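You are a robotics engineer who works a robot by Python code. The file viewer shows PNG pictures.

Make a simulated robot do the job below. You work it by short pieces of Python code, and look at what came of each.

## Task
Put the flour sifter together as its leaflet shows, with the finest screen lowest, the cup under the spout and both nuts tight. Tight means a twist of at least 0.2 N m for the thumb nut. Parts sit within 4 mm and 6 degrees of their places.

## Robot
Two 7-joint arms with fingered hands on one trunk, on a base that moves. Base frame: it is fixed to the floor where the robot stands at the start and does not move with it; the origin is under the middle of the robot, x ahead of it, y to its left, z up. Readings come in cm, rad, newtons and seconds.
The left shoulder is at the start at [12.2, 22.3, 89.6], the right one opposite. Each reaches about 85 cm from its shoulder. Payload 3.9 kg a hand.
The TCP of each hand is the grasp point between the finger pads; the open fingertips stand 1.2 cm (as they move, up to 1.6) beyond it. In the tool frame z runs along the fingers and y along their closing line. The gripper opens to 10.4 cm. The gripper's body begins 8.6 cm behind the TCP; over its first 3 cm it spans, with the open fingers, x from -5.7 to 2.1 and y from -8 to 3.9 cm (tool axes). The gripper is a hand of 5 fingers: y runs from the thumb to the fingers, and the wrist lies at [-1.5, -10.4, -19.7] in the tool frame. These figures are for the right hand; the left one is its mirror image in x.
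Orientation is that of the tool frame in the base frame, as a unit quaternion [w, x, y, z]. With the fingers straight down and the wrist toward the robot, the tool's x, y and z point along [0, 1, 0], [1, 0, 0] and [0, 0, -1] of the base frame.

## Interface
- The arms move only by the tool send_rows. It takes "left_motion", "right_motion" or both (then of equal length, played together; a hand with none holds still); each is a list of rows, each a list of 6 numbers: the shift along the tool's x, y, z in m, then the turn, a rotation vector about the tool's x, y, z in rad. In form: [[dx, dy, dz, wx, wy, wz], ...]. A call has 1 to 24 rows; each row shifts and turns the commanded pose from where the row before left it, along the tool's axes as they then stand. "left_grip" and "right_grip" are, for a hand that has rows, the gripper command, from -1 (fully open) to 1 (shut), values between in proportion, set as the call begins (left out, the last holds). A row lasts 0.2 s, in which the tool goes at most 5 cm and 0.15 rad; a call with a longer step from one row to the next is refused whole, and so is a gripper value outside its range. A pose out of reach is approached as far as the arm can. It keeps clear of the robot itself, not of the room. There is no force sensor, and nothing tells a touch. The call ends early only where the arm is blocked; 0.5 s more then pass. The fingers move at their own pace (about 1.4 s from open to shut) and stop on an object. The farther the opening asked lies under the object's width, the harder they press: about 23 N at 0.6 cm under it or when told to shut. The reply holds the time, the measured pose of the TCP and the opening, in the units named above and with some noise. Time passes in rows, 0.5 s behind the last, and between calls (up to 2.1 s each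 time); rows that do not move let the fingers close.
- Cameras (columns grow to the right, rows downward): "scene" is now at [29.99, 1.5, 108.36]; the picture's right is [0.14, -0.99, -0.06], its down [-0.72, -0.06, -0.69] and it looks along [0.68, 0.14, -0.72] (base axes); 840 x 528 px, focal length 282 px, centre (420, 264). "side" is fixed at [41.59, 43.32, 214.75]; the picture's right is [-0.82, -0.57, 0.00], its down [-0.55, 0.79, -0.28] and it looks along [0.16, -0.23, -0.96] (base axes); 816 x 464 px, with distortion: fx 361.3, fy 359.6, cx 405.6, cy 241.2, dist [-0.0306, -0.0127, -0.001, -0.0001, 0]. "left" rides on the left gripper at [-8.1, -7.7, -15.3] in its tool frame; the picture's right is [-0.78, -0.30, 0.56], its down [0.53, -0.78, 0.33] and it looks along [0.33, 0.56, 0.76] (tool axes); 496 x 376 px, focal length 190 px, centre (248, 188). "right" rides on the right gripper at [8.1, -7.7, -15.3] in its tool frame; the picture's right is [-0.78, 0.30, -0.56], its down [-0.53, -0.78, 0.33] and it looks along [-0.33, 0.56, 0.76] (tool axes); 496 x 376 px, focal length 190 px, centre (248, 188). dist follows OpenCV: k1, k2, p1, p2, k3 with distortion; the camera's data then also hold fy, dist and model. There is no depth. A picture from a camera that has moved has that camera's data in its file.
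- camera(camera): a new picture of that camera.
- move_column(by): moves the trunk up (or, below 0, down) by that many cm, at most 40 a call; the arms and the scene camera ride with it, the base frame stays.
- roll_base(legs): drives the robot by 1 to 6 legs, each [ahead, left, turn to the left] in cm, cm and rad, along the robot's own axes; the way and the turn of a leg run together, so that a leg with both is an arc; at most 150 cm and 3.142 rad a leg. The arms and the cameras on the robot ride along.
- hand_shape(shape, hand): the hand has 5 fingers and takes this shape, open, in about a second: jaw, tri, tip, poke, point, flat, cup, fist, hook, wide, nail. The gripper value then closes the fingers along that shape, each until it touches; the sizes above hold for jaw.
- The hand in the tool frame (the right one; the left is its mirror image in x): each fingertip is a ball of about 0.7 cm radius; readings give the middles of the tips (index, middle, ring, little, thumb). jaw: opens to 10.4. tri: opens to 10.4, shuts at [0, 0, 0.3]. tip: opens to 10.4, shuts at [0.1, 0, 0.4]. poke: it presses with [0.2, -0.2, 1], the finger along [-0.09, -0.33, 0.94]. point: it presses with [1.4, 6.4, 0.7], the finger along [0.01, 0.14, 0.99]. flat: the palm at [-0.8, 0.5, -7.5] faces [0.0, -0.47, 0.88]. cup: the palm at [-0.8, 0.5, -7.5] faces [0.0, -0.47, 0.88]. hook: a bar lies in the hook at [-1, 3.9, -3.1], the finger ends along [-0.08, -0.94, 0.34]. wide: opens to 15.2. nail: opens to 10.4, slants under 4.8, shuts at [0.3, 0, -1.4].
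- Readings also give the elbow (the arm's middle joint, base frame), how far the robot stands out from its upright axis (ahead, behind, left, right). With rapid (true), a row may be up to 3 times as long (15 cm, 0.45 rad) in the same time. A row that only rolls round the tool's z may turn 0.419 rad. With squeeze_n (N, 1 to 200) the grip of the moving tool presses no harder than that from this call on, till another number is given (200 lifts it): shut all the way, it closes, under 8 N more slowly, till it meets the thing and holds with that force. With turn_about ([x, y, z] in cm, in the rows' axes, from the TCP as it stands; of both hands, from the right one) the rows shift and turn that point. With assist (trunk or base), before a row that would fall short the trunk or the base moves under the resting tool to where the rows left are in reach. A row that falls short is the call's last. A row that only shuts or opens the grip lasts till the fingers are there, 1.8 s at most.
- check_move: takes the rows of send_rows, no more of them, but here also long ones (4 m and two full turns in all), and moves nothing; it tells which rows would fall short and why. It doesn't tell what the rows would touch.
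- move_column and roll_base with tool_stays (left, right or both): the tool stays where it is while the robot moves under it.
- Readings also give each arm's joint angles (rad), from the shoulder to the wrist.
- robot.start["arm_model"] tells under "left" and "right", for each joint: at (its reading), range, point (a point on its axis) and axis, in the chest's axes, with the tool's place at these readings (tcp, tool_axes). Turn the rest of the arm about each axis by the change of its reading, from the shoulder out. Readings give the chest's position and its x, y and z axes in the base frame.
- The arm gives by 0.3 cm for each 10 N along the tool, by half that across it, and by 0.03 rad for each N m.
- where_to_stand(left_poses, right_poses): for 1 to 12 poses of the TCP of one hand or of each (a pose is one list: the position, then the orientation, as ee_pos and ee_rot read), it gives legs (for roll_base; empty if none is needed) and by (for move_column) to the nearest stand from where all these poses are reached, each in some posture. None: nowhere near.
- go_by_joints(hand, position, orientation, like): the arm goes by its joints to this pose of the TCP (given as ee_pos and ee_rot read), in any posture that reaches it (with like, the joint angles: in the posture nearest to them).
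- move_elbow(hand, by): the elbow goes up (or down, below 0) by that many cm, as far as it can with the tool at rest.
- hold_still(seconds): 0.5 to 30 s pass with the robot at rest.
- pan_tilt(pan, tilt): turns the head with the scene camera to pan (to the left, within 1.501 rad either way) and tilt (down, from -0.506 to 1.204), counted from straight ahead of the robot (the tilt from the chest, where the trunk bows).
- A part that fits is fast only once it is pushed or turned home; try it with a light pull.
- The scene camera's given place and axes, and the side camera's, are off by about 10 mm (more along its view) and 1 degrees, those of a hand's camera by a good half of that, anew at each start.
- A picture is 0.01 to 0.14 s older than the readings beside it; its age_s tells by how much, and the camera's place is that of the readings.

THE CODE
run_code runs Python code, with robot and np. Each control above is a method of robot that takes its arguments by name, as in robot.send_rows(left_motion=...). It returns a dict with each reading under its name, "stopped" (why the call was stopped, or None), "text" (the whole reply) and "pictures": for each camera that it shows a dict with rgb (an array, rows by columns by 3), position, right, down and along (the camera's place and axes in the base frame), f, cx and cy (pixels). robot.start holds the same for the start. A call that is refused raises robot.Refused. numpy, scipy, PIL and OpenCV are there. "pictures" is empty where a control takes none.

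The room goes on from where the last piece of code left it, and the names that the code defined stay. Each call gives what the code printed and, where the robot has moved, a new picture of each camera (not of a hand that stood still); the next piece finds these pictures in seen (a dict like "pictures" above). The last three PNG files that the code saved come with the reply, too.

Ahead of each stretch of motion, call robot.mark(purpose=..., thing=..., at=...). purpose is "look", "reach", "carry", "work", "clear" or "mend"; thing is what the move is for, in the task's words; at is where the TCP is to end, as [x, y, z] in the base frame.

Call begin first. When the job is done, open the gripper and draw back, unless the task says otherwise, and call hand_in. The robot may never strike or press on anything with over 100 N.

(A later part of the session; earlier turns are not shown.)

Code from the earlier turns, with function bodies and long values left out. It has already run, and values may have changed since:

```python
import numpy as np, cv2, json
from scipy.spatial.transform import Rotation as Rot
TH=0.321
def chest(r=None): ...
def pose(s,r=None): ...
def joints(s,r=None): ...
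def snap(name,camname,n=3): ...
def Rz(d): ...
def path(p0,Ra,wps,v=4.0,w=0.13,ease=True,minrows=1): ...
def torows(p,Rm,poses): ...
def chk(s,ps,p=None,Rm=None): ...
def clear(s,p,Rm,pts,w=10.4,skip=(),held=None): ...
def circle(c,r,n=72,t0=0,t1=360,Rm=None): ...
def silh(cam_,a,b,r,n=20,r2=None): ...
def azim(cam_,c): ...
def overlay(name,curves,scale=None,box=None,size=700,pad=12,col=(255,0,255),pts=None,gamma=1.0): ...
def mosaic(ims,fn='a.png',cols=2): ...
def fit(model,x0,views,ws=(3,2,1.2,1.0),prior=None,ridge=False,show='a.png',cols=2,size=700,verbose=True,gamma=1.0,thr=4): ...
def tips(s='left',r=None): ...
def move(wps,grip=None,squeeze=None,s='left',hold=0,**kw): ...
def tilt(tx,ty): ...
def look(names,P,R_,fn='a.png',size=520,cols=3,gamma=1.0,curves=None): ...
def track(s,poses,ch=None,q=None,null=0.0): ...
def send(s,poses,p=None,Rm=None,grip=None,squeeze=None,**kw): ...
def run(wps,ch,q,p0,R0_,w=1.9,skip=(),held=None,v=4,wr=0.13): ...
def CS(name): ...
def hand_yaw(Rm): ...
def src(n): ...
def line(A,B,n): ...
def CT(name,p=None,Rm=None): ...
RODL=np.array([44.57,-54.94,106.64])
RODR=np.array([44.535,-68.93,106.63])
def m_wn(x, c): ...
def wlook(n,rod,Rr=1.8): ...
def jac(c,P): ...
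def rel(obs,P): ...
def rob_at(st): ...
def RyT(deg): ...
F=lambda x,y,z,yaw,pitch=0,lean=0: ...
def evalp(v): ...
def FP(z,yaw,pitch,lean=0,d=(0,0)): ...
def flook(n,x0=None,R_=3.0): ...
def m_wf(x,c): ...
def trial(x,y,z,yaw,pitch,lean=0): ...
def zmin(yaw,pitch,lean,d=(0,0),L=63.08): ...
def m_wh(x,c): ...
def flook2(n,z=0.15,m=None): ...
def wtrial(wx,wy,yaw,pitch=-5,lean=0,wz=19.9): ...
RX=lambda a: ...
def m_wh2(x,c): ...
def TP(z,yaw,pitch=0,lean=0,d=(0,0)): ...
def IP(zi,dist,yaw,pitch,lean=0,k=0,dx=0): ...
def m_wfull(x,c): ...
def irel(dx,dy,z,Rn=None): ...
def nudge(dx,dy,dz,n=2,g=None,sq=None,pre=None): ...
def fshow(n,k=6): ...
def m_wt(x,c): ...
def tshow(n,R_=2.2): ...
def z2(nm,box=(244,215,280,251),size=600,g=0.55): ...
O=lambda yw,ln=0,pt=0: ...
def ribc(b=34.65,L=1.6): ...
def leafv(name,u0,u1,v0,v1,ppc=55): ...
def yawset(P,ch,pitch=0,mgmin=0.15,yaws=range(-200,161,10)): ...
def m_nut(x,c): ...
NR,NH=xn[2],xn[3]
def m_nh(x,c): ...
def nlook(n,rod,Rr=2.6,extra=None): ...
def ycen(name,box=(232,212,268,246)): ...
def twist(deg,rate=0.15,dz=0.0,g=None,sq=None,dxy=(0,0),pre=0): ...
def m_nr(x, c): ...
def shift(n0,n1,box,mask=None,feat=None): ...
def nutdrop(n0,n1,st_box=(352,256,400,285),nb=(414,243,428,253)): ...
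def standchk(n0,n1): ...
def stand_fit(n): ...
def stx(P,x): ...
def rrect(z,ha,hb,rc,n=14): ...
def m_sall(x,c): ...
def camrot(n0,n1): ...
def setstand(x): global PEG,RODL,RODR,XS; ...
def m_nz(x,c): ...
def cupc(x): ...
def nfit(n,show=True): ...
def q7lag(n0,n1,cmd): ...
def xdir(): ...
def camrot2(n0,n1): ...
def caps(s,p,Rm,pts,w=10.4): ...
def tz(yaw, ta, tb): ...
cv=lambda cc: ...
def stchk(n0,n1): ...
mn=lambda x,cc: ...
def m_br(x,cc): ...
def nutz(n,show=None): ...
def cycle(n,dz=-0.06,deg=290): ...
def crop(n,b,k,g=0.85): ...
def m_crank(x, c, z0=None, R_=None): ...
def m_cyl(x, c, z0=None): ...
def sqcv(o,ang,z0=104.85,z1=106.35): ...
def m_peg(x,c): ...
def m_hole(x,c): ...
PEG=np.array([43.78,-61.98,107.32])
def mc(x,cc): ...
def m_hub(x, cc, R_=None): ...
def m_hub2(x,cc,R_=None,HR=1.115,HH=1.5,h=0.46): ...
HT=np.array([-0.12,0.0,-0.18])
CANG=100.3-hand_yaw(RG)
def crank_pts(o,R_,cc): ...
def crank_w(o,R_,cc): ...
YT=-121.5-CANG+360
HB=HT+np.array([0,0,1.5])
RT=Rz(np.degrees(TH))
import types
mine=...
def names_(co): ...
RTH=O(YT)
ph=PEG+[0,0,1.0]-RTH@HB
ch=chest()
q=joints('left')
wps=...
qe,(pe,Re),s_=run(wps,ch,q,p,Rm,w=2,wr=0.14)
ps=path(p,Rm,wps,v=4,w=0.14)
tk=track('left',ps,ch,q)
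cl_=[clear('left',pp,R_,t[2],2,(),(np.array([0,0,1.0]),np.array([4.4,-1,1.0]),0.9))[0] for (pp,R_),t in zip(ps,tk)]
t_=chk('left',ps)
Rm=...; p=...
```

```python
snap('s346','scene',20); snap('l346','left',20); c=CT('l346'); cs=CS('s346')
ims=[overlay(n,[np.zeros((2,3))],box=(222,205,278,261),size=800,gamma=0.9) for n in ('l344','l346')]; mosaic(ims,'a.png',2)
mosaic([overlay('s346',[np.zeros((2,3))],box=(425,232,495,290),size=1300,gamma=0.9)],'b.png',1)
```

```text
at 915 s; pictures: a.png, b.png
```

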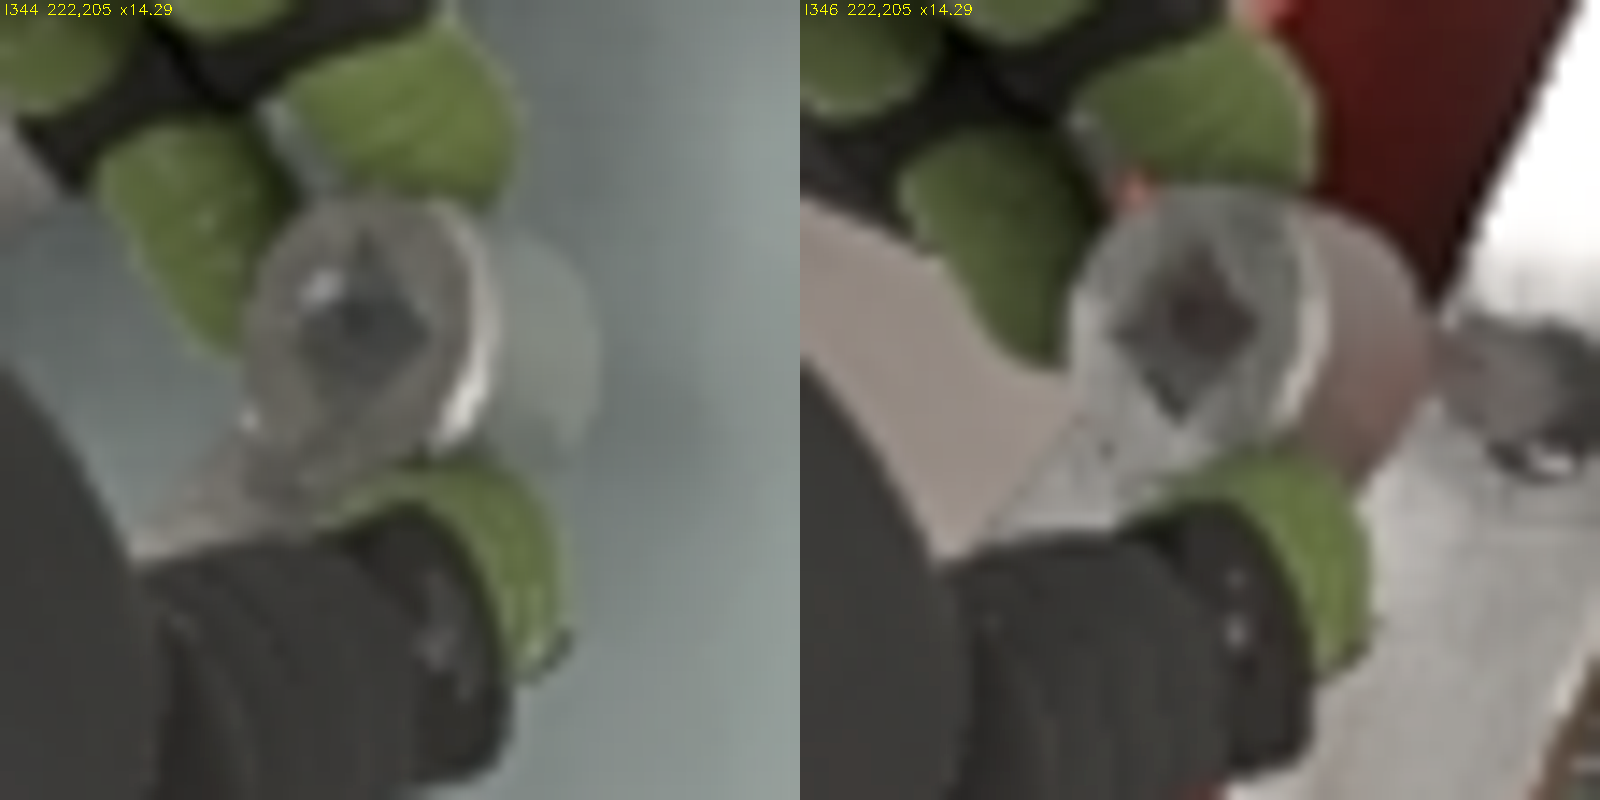

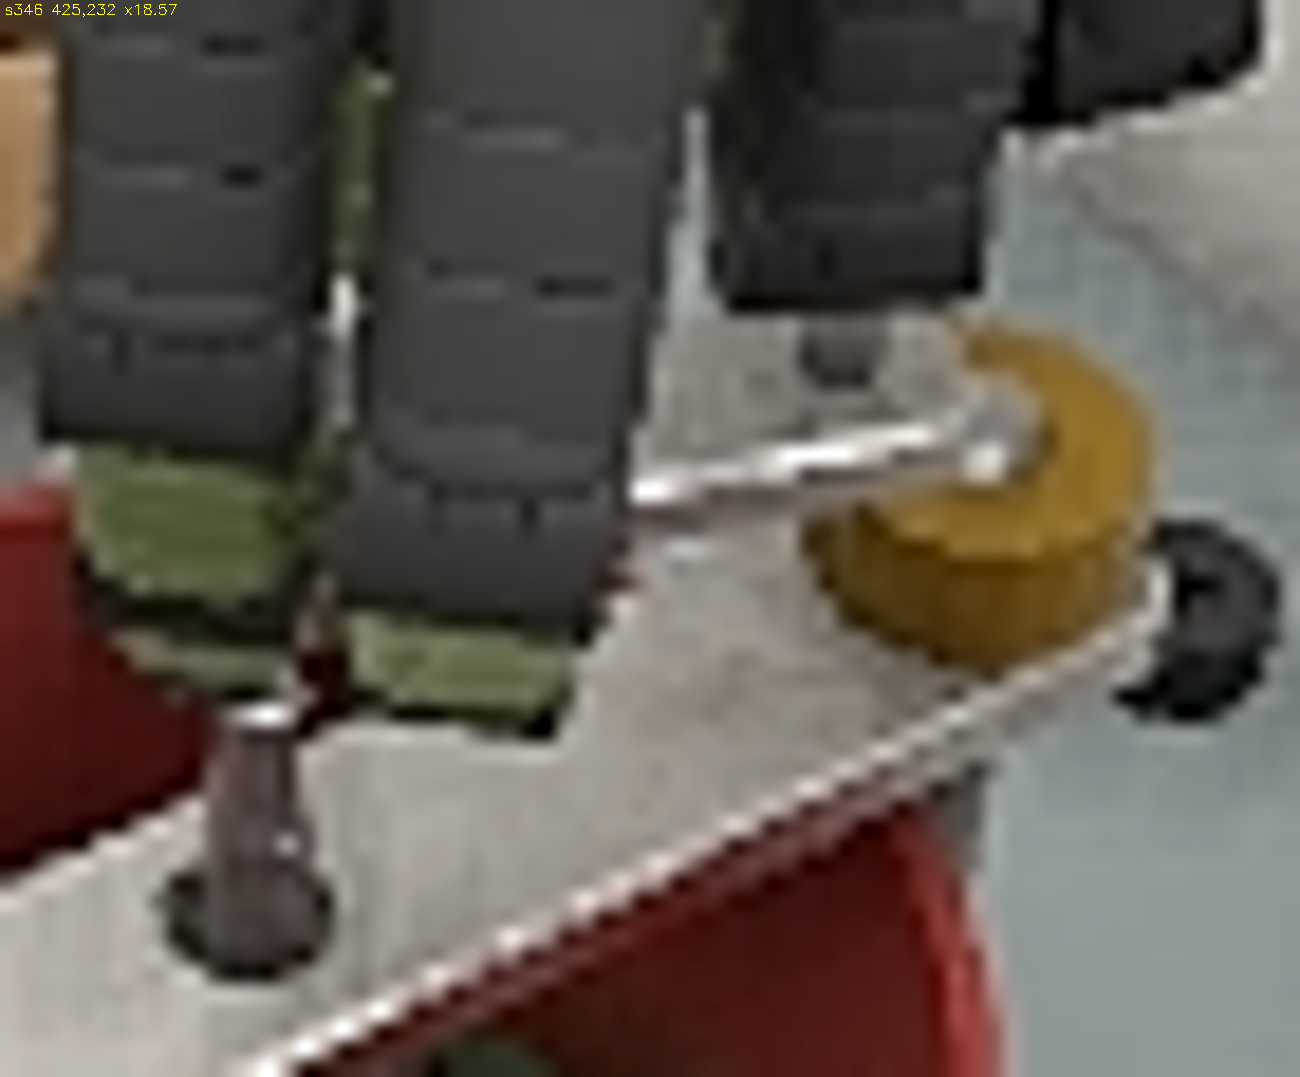

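```python
def m_ref(x,cc):
    d=np.array(x[:3]); out=[]
    for rd,zt in ((RODL,106.32),(RODR,106.30)):
        o_=np.r_[rd[:2],zt]+d; az=azim(cc,o_)
        if cc['cam']=='scene' and rd is RODR: out+=[circle(o_-[0,0,NH],NR,10,az-50,az+70),circle(o_,NR,10,az-20,az+120)]
        else: out+=[circle(o_,NR,30),circle(o_-[0,0,NH],NR,10,az-60,az+60)]
    return out
dl=fit(m_ref,[0,0,0],[c],ws=(3,2,1.2),prior=[.4,.4,.15],show='b.png',thr=2,size=700,cols=1)
ds=fit(m_ref,[0,0,0],[cs],ws=(3,2,1.2),prior=[.3,.3,.1],show=None,thr=2)
def shifted(cc,d): q_=dict(cc); q_['position']=cc['position']-np.array(d); return q_
c2=shifted(c,dl); cs2=shifted(cs,ds)
def m_ch(x,cc):
    R_=tilt(x[4],x[5])@Rz(x[3]); o=np.array(x[:3]); F=lambda P:np.asarray(P,float)@R_.T+o; az=azim(cc,o)-x[3]; h=0.47; HR=1.115
    if cc['cam']=='scene':
        return [F(line([2.7,-0.78,-1.5+0.0],[4.3,-0.78,-1.5+0.0],10)),F(circle([4.08,0,-1.07],0.3,9,az-90,az+90))]+silh(cc,F([4.08,0,-1.0]),F([4.08,0,-0.75]),0.3,3)
    out=[F(circle([0,0,0],HR,30,35,270)),F(circle([0,0,-1.5],HR,14,az-40,az+70)),F(line([1.1,-0.78,-1.07],[2.4,-0.78,-1.07],8))]
    for p0,p1 in (((h,-h),(h,h)),((-h,-h),(-h,h)),((-h,h),(h,h)),((-h,-h),(h,-h))):
        p0=np.array(p0);p1=np.array(p1); out.append(F(line(np.r_[p0+(p1-p0)*.2,0],np.r_[p0+(p1-p0)*.8,0],4)))
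    return out
x0=np.r_[p+Rm@np.array([-0.3,0.05,-0.18])-dl,hand_yaw(Rm)+CANG+5,0,0]
look([c2,cs2],x0[:3]+[-1,-1.5,-1],4,size=900,cols=2,gamma=0.9,curves=lambda cc:m_ch(x0,cc)+[circle(PEG,0.28,8),circle(np.r_[PEG[:2],104.81],0.65,12)]); print(x0)
```

```text
fit [0.043 0.201 0.074] +- [0.018 0.009 0.026] res ['0.21/78']
fit [ 0.033  0.048 -0.037] +- [0.033 0.027 0.048] res ['0.15/60']
[ 43.699 -62.407 110.065 243.56    0.      0.   ]
at 915 s; pictures: b.png, a.png
```

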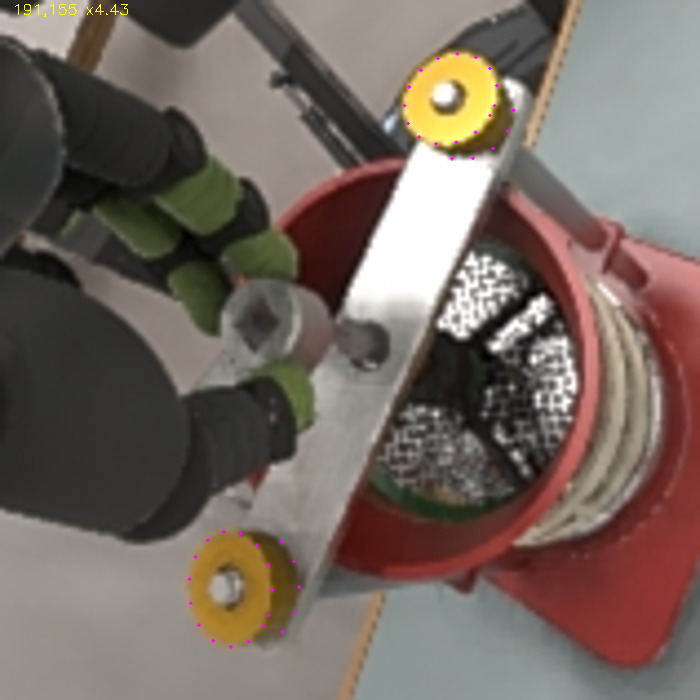

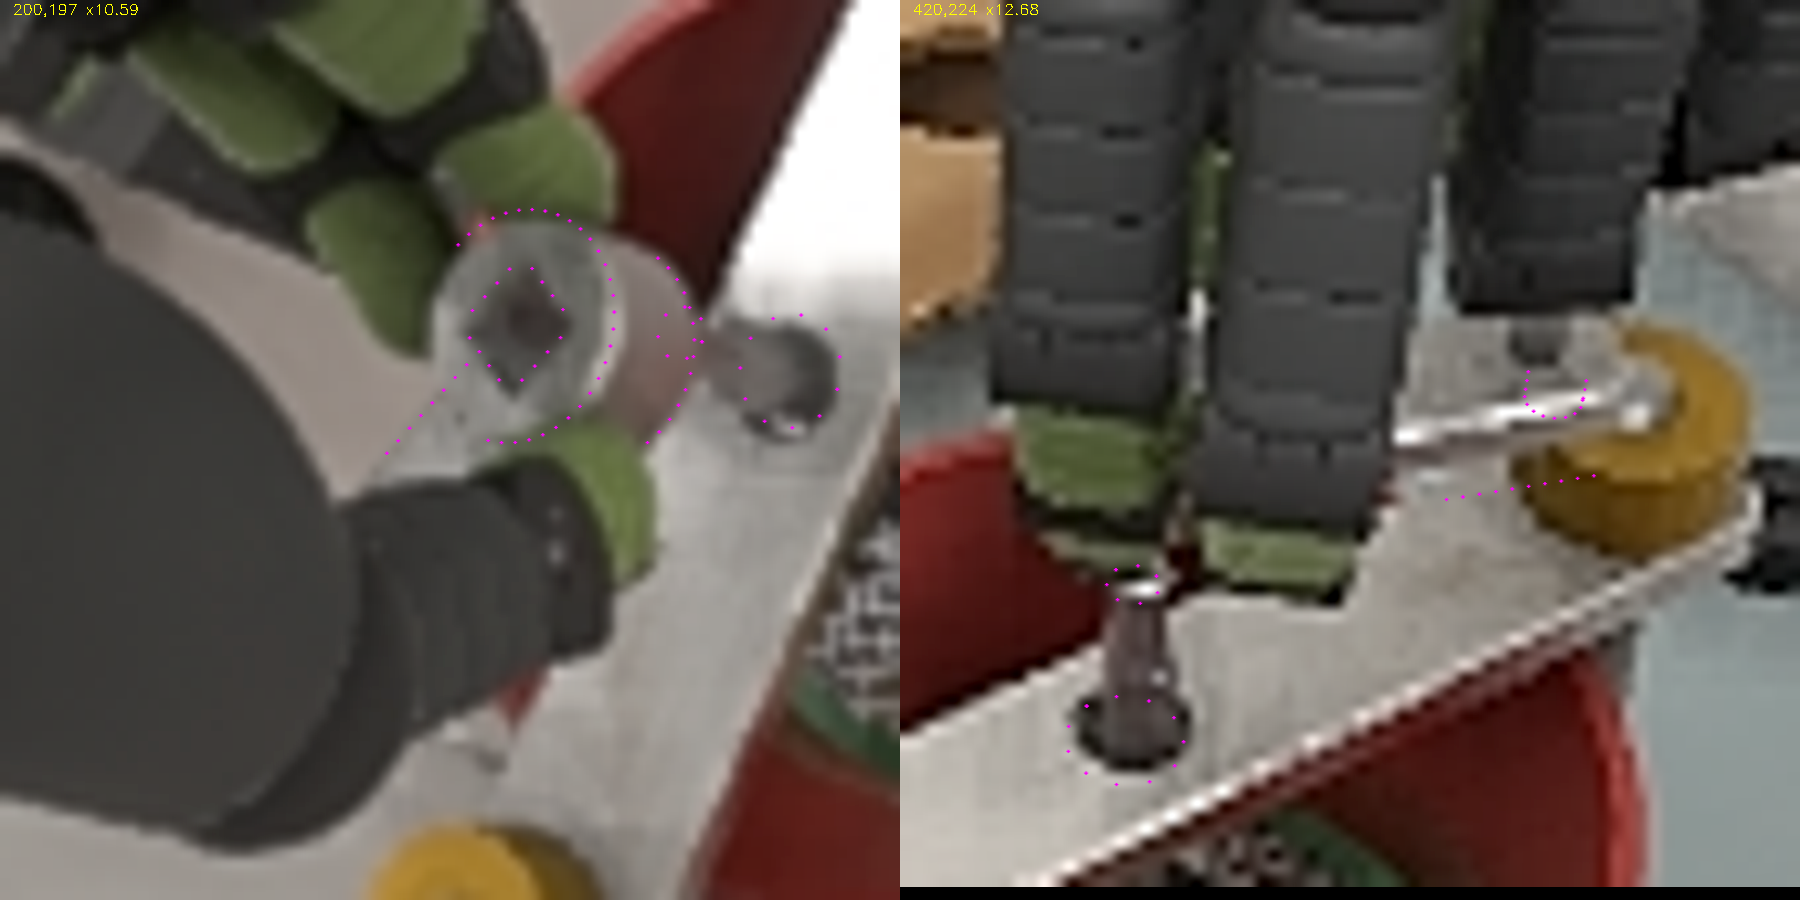

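```python
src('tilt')
def up_tilt(ang,deg):
    # tilt parameters that raise the direction 'ang' by deg
    best=min(((np.linalg.norm((tilt(a_,b_)@Rz(ang))[:,2]-(Rz(ang)@Rot.from_rotvec([0,-np.radians(deg),0]).as_matrix())[:,2]),a_,b_) for a_ in np.arange(-12,12.1,0.5) for b_ in np.arange(-12,12.1,0.5))); return best[1:]
sols=[]
for up,dz in ((8,0.1),(4,0.35),(0,0.65)):
    x1=x0.copy(); x1[4:]=up_tilt(x0[3],up); x1[2]+=dz; x1[:2]+=(c2['position']-x0[:3])[:2]/(c2['position']-x0[:3])[2]*dz+np.array([0.05,-0.08])
    xk=fit(m_ch,x1,[c2,cs2],ws=(2,1.5,1.2,1),prior=[.4,.4,.4,5,6,6],show='a.png' if up==4 else None,thr=2,size=900); R_=tilt(xk[4],xk[5])@Rz(xk[3]); sols.append(xk)
    print('  arm up %.1f roll %.1f'%(np.degrees(np.arcsin(R_[2,0])),np.degrees(np.arcsin(R_[2,1]))),'top in tool',(Rm.T@(xk[:3]+dl-p)).round(2),'underside-peg',(xk[:3]-R_[:,2]*1.5-PEG).round(2))
```

```text
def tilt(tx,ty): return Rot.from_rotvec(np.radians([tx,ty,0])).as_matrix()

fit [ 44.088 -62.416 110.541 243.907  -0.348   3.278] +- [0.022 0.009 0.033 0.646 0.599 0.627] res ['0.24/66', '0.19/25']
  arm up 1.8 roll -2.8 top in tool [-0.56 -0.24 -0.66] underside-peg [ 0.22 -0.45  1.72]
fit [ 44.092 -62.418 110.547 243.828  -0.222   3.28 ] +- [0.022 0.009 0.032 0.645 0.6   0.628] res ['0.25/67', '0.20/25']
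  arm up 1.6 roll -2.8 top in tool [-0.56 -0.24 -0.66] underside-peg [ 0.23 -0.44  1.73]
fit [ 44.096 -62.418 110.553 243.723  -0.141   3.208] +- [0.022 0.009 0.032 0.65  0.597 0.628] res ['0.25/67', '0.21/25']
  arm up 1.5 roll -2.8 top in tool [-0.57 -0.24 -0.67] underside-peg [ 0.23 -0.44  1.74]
at 915 s; pictures: a.png
```

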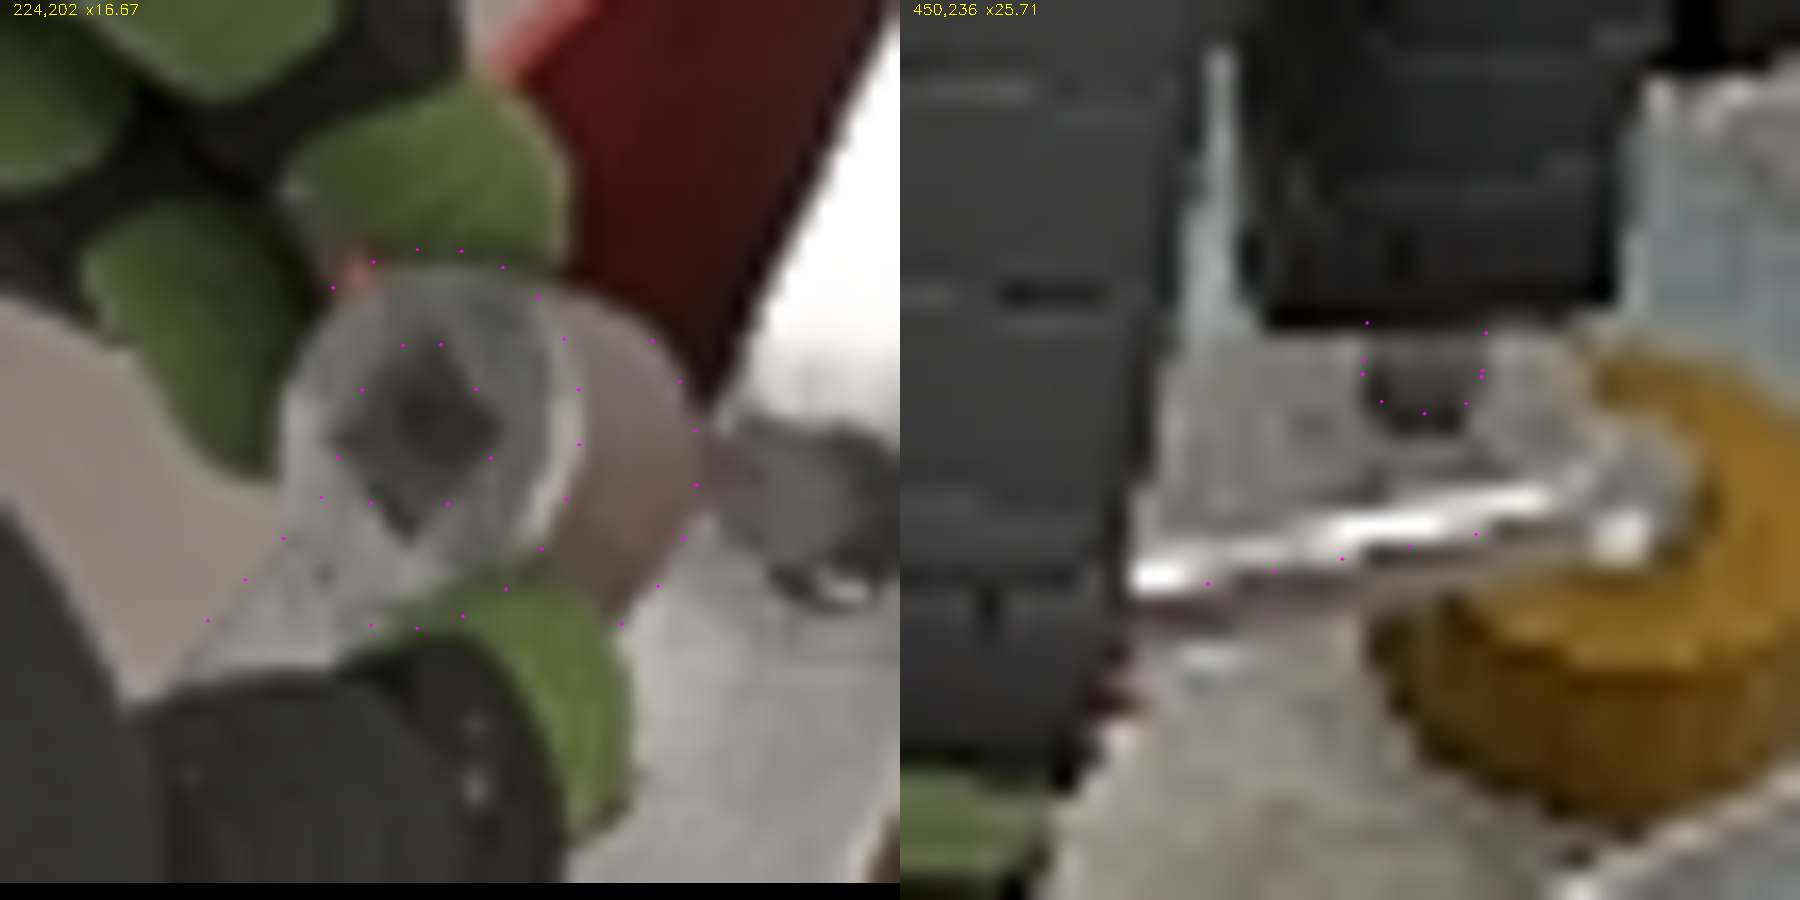

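```python
HT=np.array([-0.36,-0.05,-0.3]); HB=HT+[0,0,1.5]
ou=p+Rm@HB-dl; print('underside now',(ou-PEG).round(2))
Rn=tilt(0.2,-2.3)@Rz(-4.5)@Rm; tgt=np.array([43.78,-62.03,PEG[2]+0.35]); pt=tgt+dl-Rn@HB
RKT=Rm.T@tilt(-0.25,3.0)@Rz(243.8)   # crank in tool
r=move([(pt+[0,0,0.5],Rn),(pt,Rn)],v=0.45,w=0.04); p,Rm=pose('left'); print(r['stopped'],p.round(2),pt.round(2),r['left_width'],r['left_fingertips'])
def clook(n,zt=None):
    global c,cs,c2,cs2,dl,ds,xk
    snap('s%d'%n,'scene',16); snap('l%d'%n,'left',16); c=CT('l%d'%n); cs=CS('s%d'%n); p,Rm=pose('left')
    dl=fit(m_ref,[0,0,0],[c],ws=(3,2,1.2),prior=[.4,.4,.1],show=None,thr=2,verbose=False); ds=fit(m_ref,[0,0,0],[cs],ws=(3,2,1.2),prior=[.3,.3,.1],show=None,thr=2,verbose=False)
    c2=shifted(c,dl); cs2=shifted(cs,ds); R_=Rm@RKT; rv=np.degrees(Rot.from_matrix(R_@Rz(-np.degrees(np.arctan2(R_[1,0],R_[0,0])))).as_rotvec())
    x0=np.r_[p+Rm@HT-dl,np.degrees(np.arctan2(R_[1,0],R_[0,0]))%360,rv[:2]]
    xk=fit(m_ch,x0,[c2],ws=(2,1.5,1.2,1),prior=[.3,.3,.03,4,3,3],show=None,thr=2); R_=tilt(xk[4],xk[5])@Rz(xk[3])
    print('dl',dl.round(2),'ds',ds.round(2),'top in tool',(Rm.T@(xk[:3]+dl-p)).round(2),'underside-peg',(xk[:3]-R_[:,2]*1.5-PEG).round(2))
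    tp=tips()-dl
    look([c2,cs2],xk[:3]+[-0.7,-1.0,-1.5],3.8,size=900,cols=2,gamma=0.9,curves=lambda cc:m_ch(xk,cc)+[circle(PEG,0.28,8),circle(np.r_[PEG[:2],104.81],0.62,12)]+([np.array([tp[0],tp[1],(tp[0]+tp[1])/2])] if cc['cam']=='scene' else []))
clook(347)
```

```text
underside now [ 0.03 -0.45  1.36]
None [ 43.64 -61.8  108.73] [ 43.48 -62.03 108.93] 1.38 [[-0.74, 1.37, 0.42], [0.85, 1.14, 0.33], [2.5, -0.35, -6.68], [3.71, -0.5, -7.08], [0.16, -1.65, 0.27]]
fit [ 43.845 -61.836 109.08  237.556  -0.627  -0.434] +- [0.02  0.01  0.029 0.778 0.934 0.64 ] res ['0.25/66']
dl [ 0.08  0.2  -0.05] ds [ 0.05  0.05 -0.04] top in tool [-0.33 -0.08 -0.29] underside-peg [0.08 0.13 0.26]
at 917 s; pictures: scene, left, side, a.png
```

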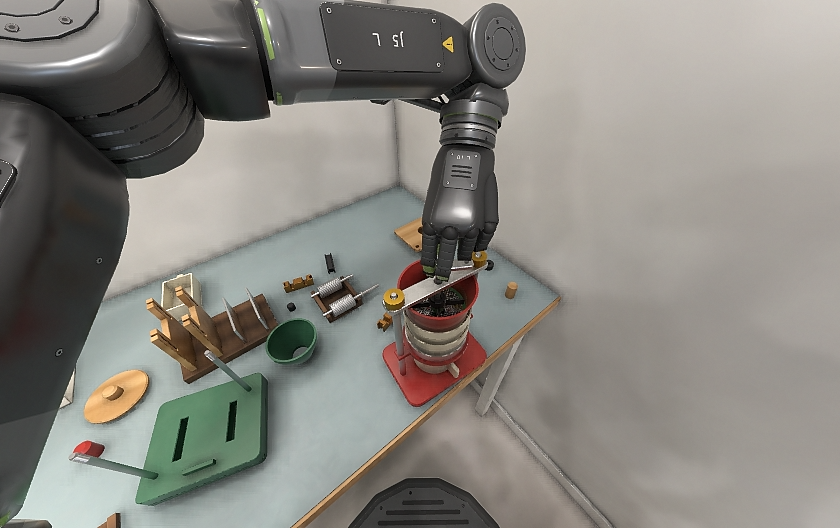

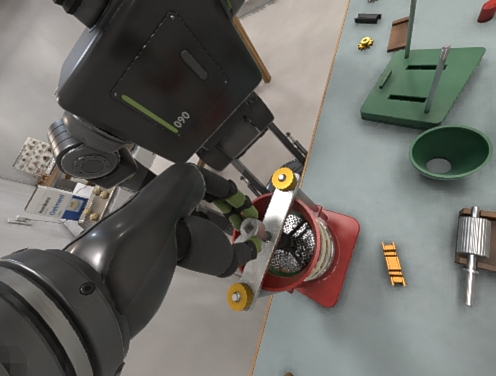

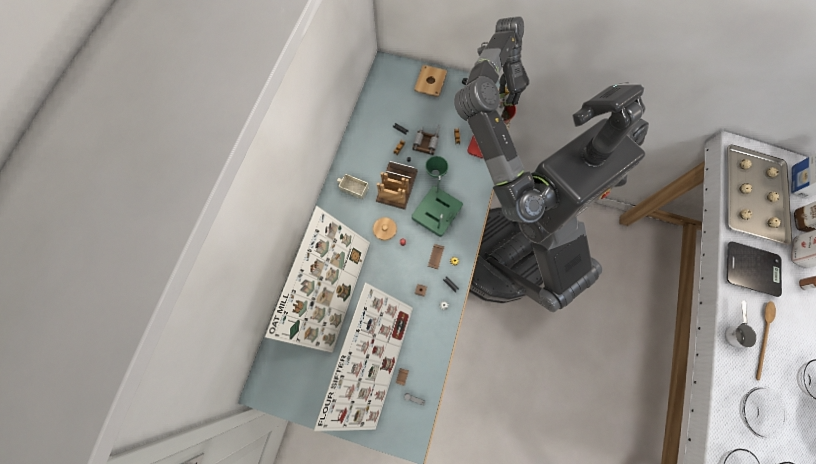

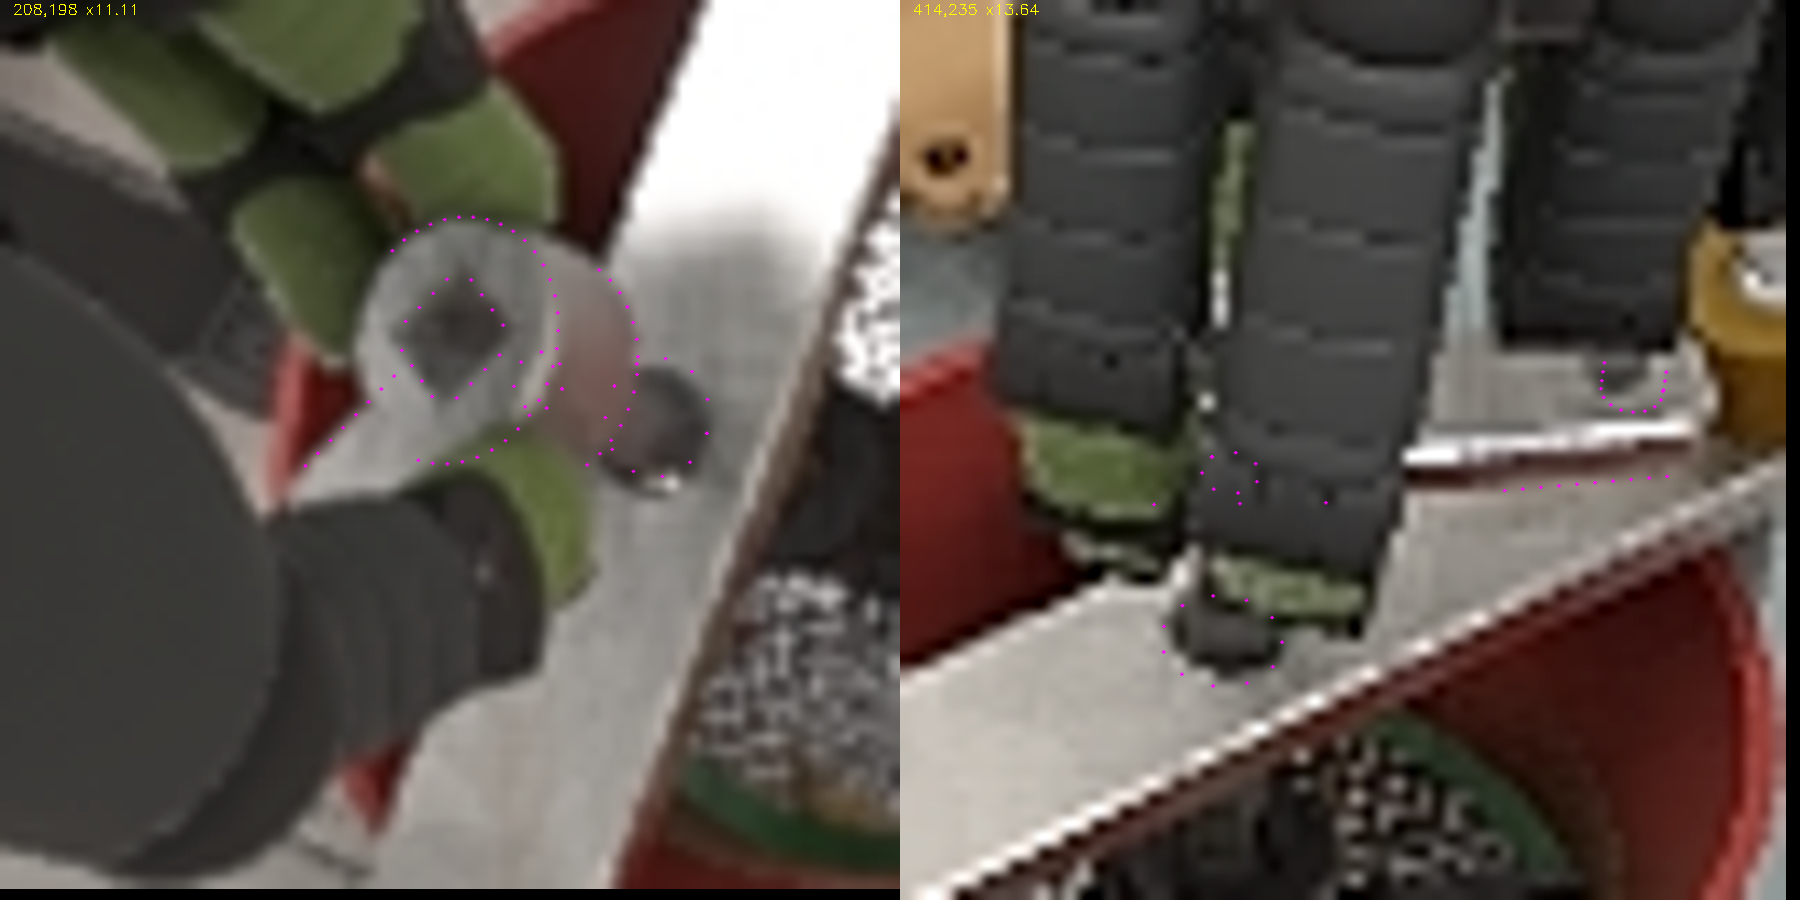

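```python
p,Rm=pose('left'); pt=p+[-0.14,-0.2,0]
r=move([(pt+[0,0,-0.1],Rm),(pt+[0,0,-0.9],Rm)],v=0.22); p,Rm=pose('left'); print(r['stopped'],p.round(2),(pt+[0,0,-0.9]).round(2),r['left_width'],r['left_fingertips'])
clook(348)
```

```text
None [ 43.77 -62.12 107.71] [ 43.5  -62.   107.83] 1.37 [[-0.84, 1.51, 0.38], [0.82, 1.14, 0.33], [2.5, -0.35, -6.68], [3.71, -0.5, -7.08], [0.16, -1.65, 0.27]]
fit [ 43.893 -62.057 108.094 237.453  -4.088   0.243] +- [0.02  0.009 0.029 0.769 0.833 0.662] res ['0.20/67']
dl [ 0.14  0.15 -0.08] ds [0.01 0.07 0.04] top in tool [-0.35 -0.02 -0.3 ] underside-peg [ 0.11 -0.18 -0.72]
at 919 s; pictures: scene, left, side, a.png
```

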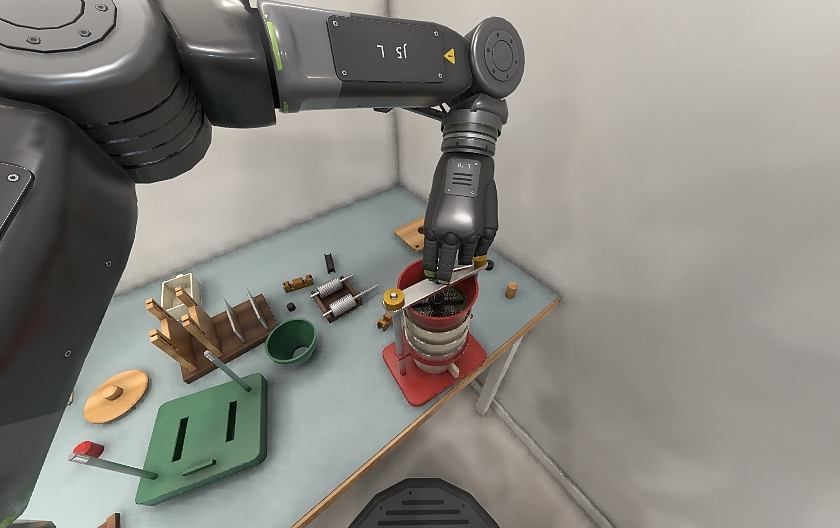

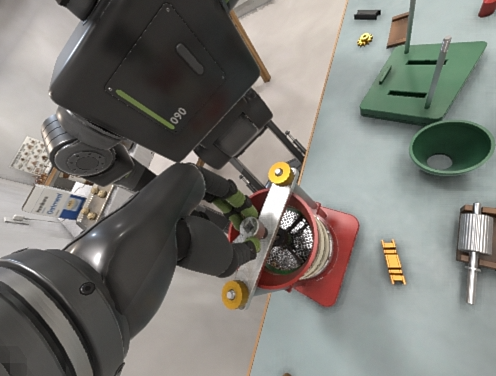

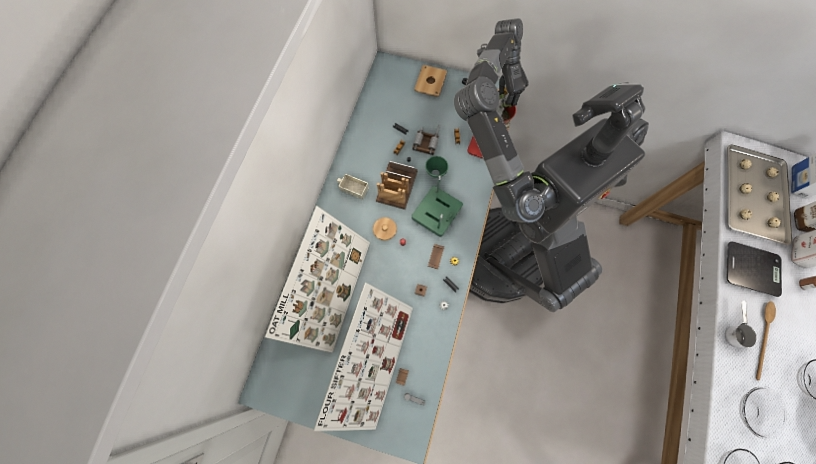

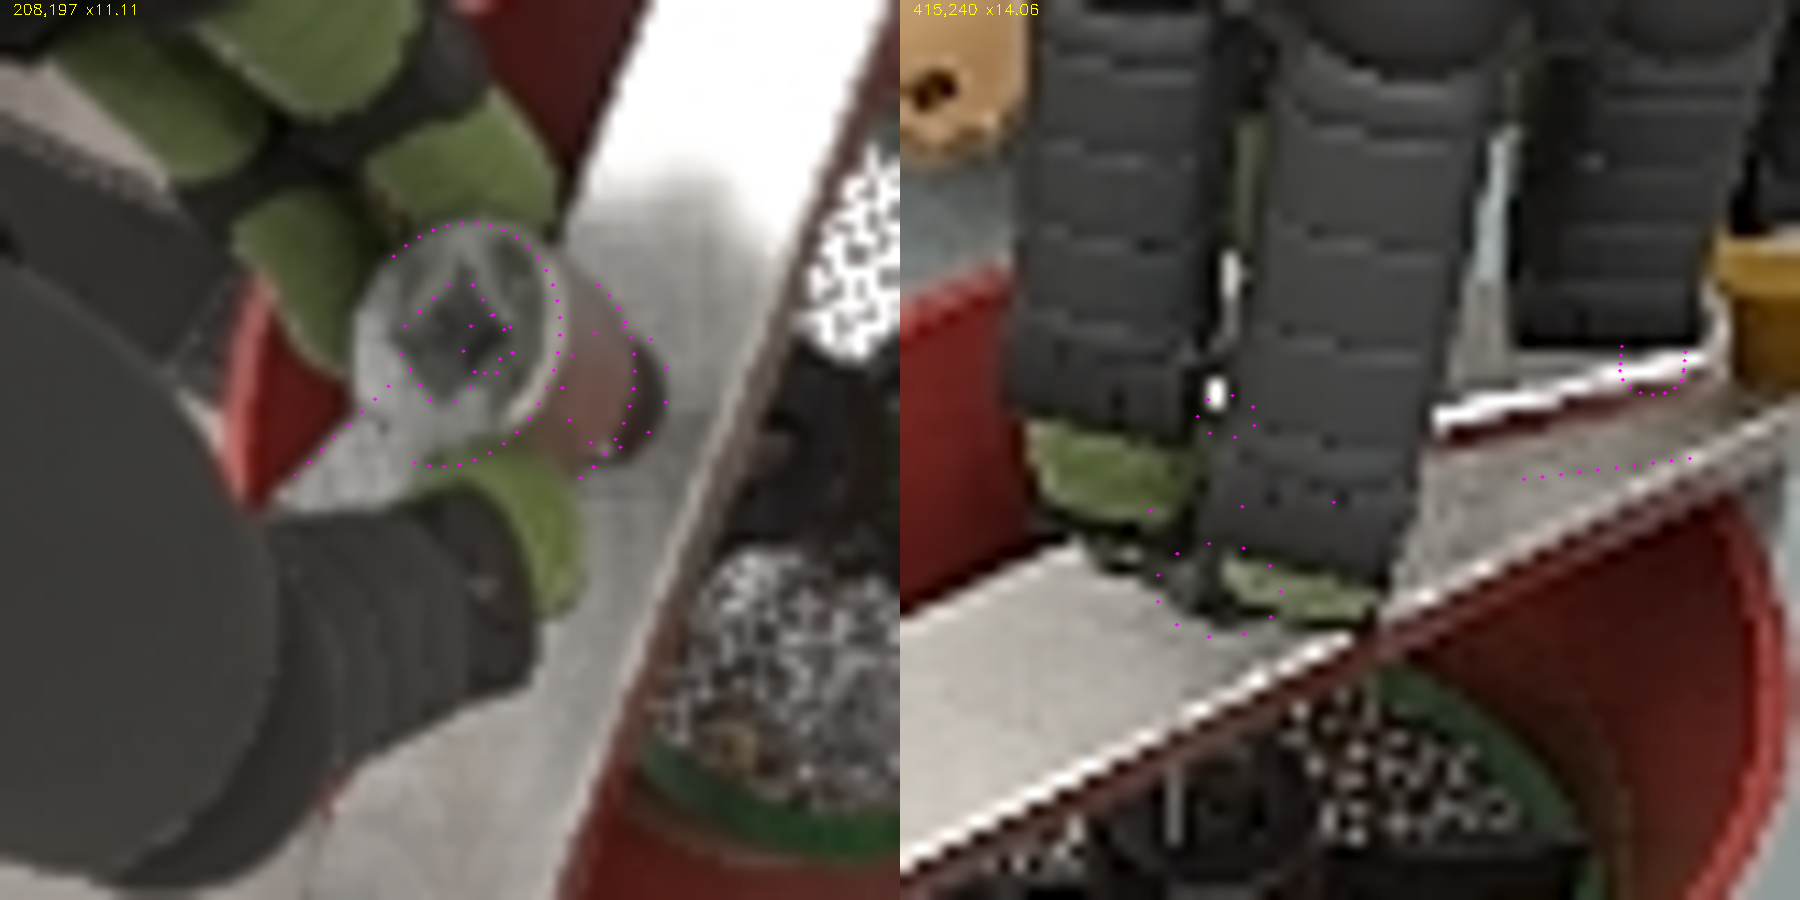

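```python
ims=[overlay(n,[np.zeros((2,3))],box=(225,205,285,265),size=800,gamma=0.9) for n in ('l347','l348')]; mosaic(ims,'a.png',2)
ims=[overlay(n,[np.zeros((2,3))],box=(420,250,490,295),size=1100,gamma=0.8) for n in ('s347','s348')]; mosaic(ims,'b.png',1)
print(shift('s347','s348',(385,345,420,405)),shift('s347','s348',(382,288,406,312)),shift('s347','s348',(140,380,265,500)), 'hand',shift('s347','s348',(440,150,480,195)))
```

```text
[-0.069  0.12 ] [-0.152  0.115] [-0.231  0.15 ] hand [1.317 3.081]
at 919 s; pictures: a.png, b.png
```

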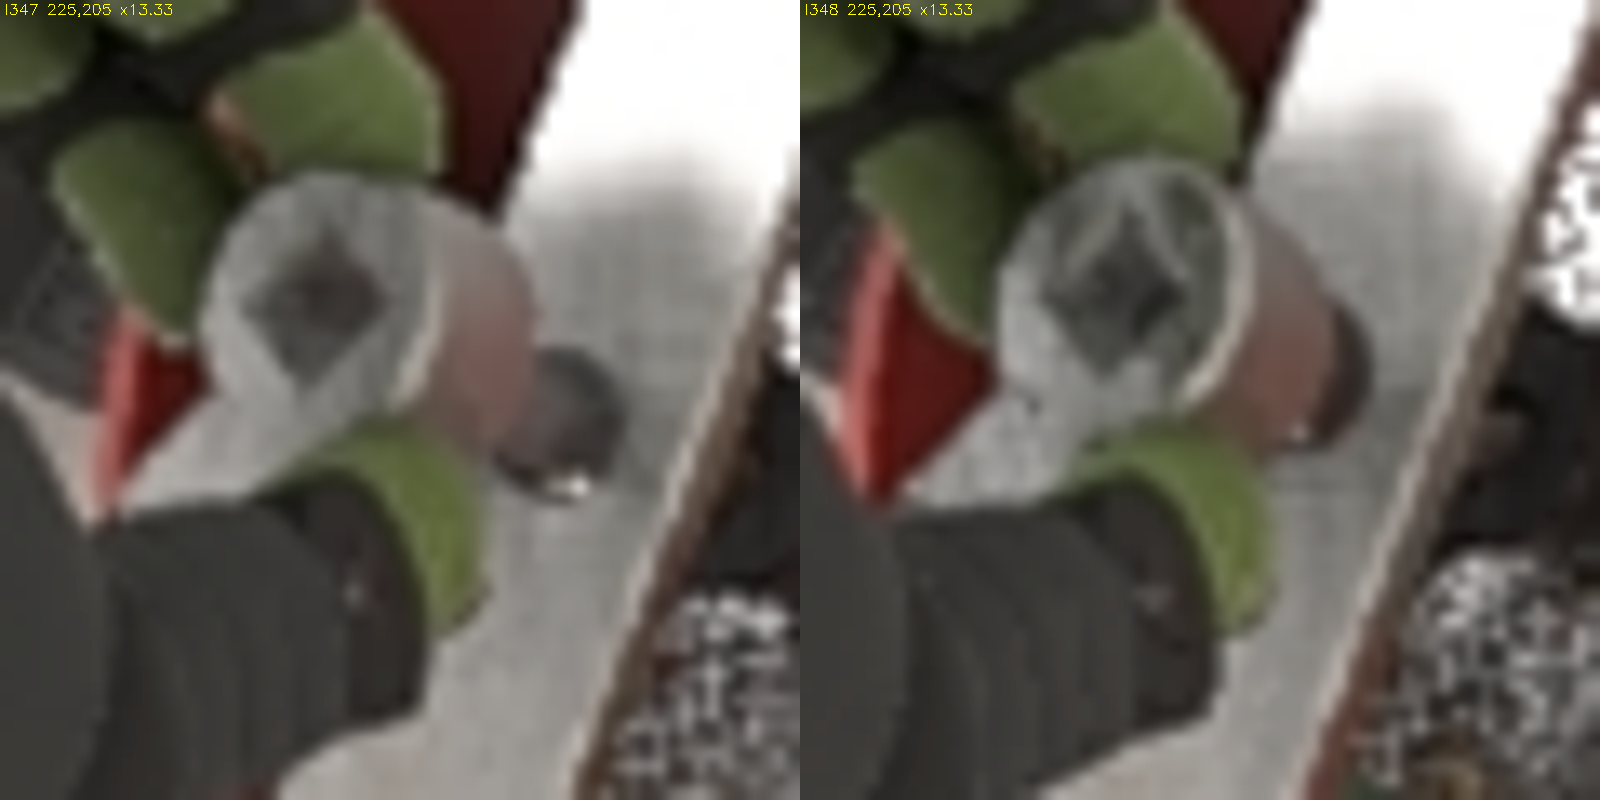

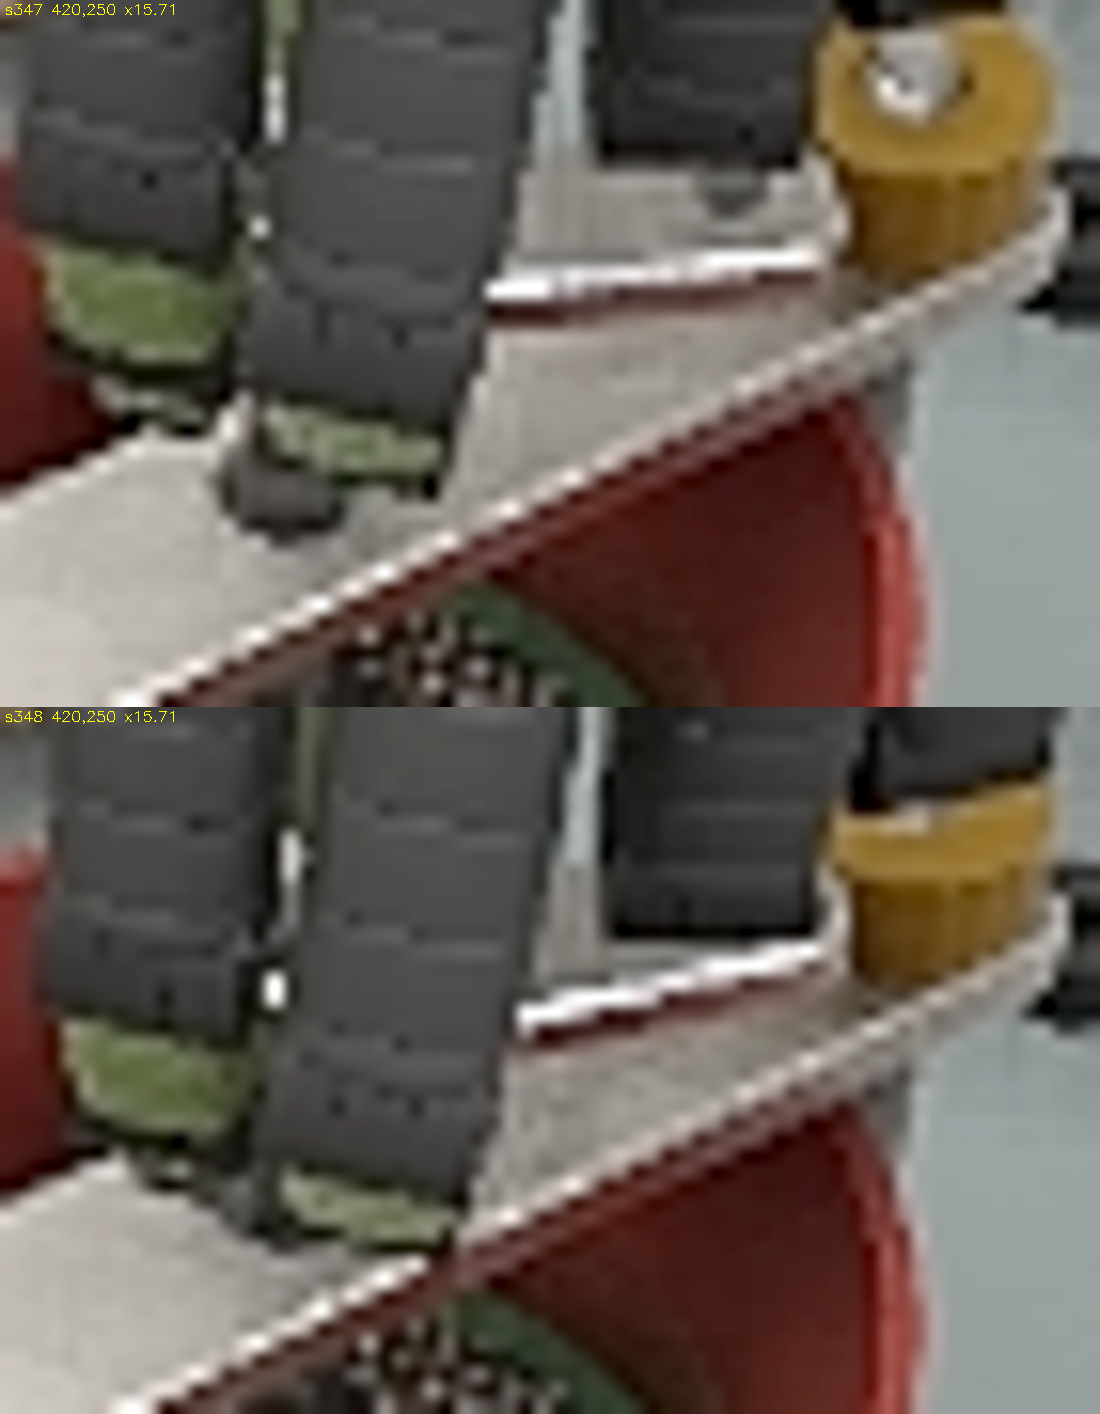

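```python
p,Rm=pose('left'); pt=p+[-0.13,-0.18,0]
r=move([(pt+[0,0,-0.12],Rm),(pt+[0,0,-0.62],Rm)],v=0.18); p,Rm=pose('left'); print(r['stopped'],p.round(2),(pt+[0,0,-0.62]).round(2),r['left_width'],r['left_fingertips'])
clook(349)
ims=[overlay(n,[np.zeros((2,3))],box=(225,205,285,265),size=800,gamma=0.9) for n in ('l348','l349')]; mosaic(ims,'b.png',2)
print(shift('s348','s349',(385,345,420,405)),shift('s348','s349',(382,288,406,312)),shift('s348','s349',(140,380,265,500)), 'hand',shift('s348','s349',(440,150,480,195)))
```

```text
None [ 43.48 -62.3  107.14] [ 43.64 -62.3  107.09] 1.44 [[-0.75, 1.35, 0.38], [0.9, 1.14, 0.34], [2.5, -0.35, -6.68], [3.71, -0.5, -7.08], [0.16, -1.65, 0.27]]
fit [ 43.749 -62.199 107.638 239.933  -2.865   1.194] +- [0.021 0.01  0.029 0.778 0.877 0.692] res ['0.24/66']
dl [-0.    0.12 -0.19] ds [0.01 0.07 0.02] top in tool [-0.35 -0.02 -0.29] underside-peg [-0.06 -0.29 -1.18]
[ 0.084 -0.12 ] [ 0.169 -0.157] [ 0.263 -0.192] hand [ 2.114 -0.353]
at 920 s; pictures: scene, left, side, a.png, b.png
```

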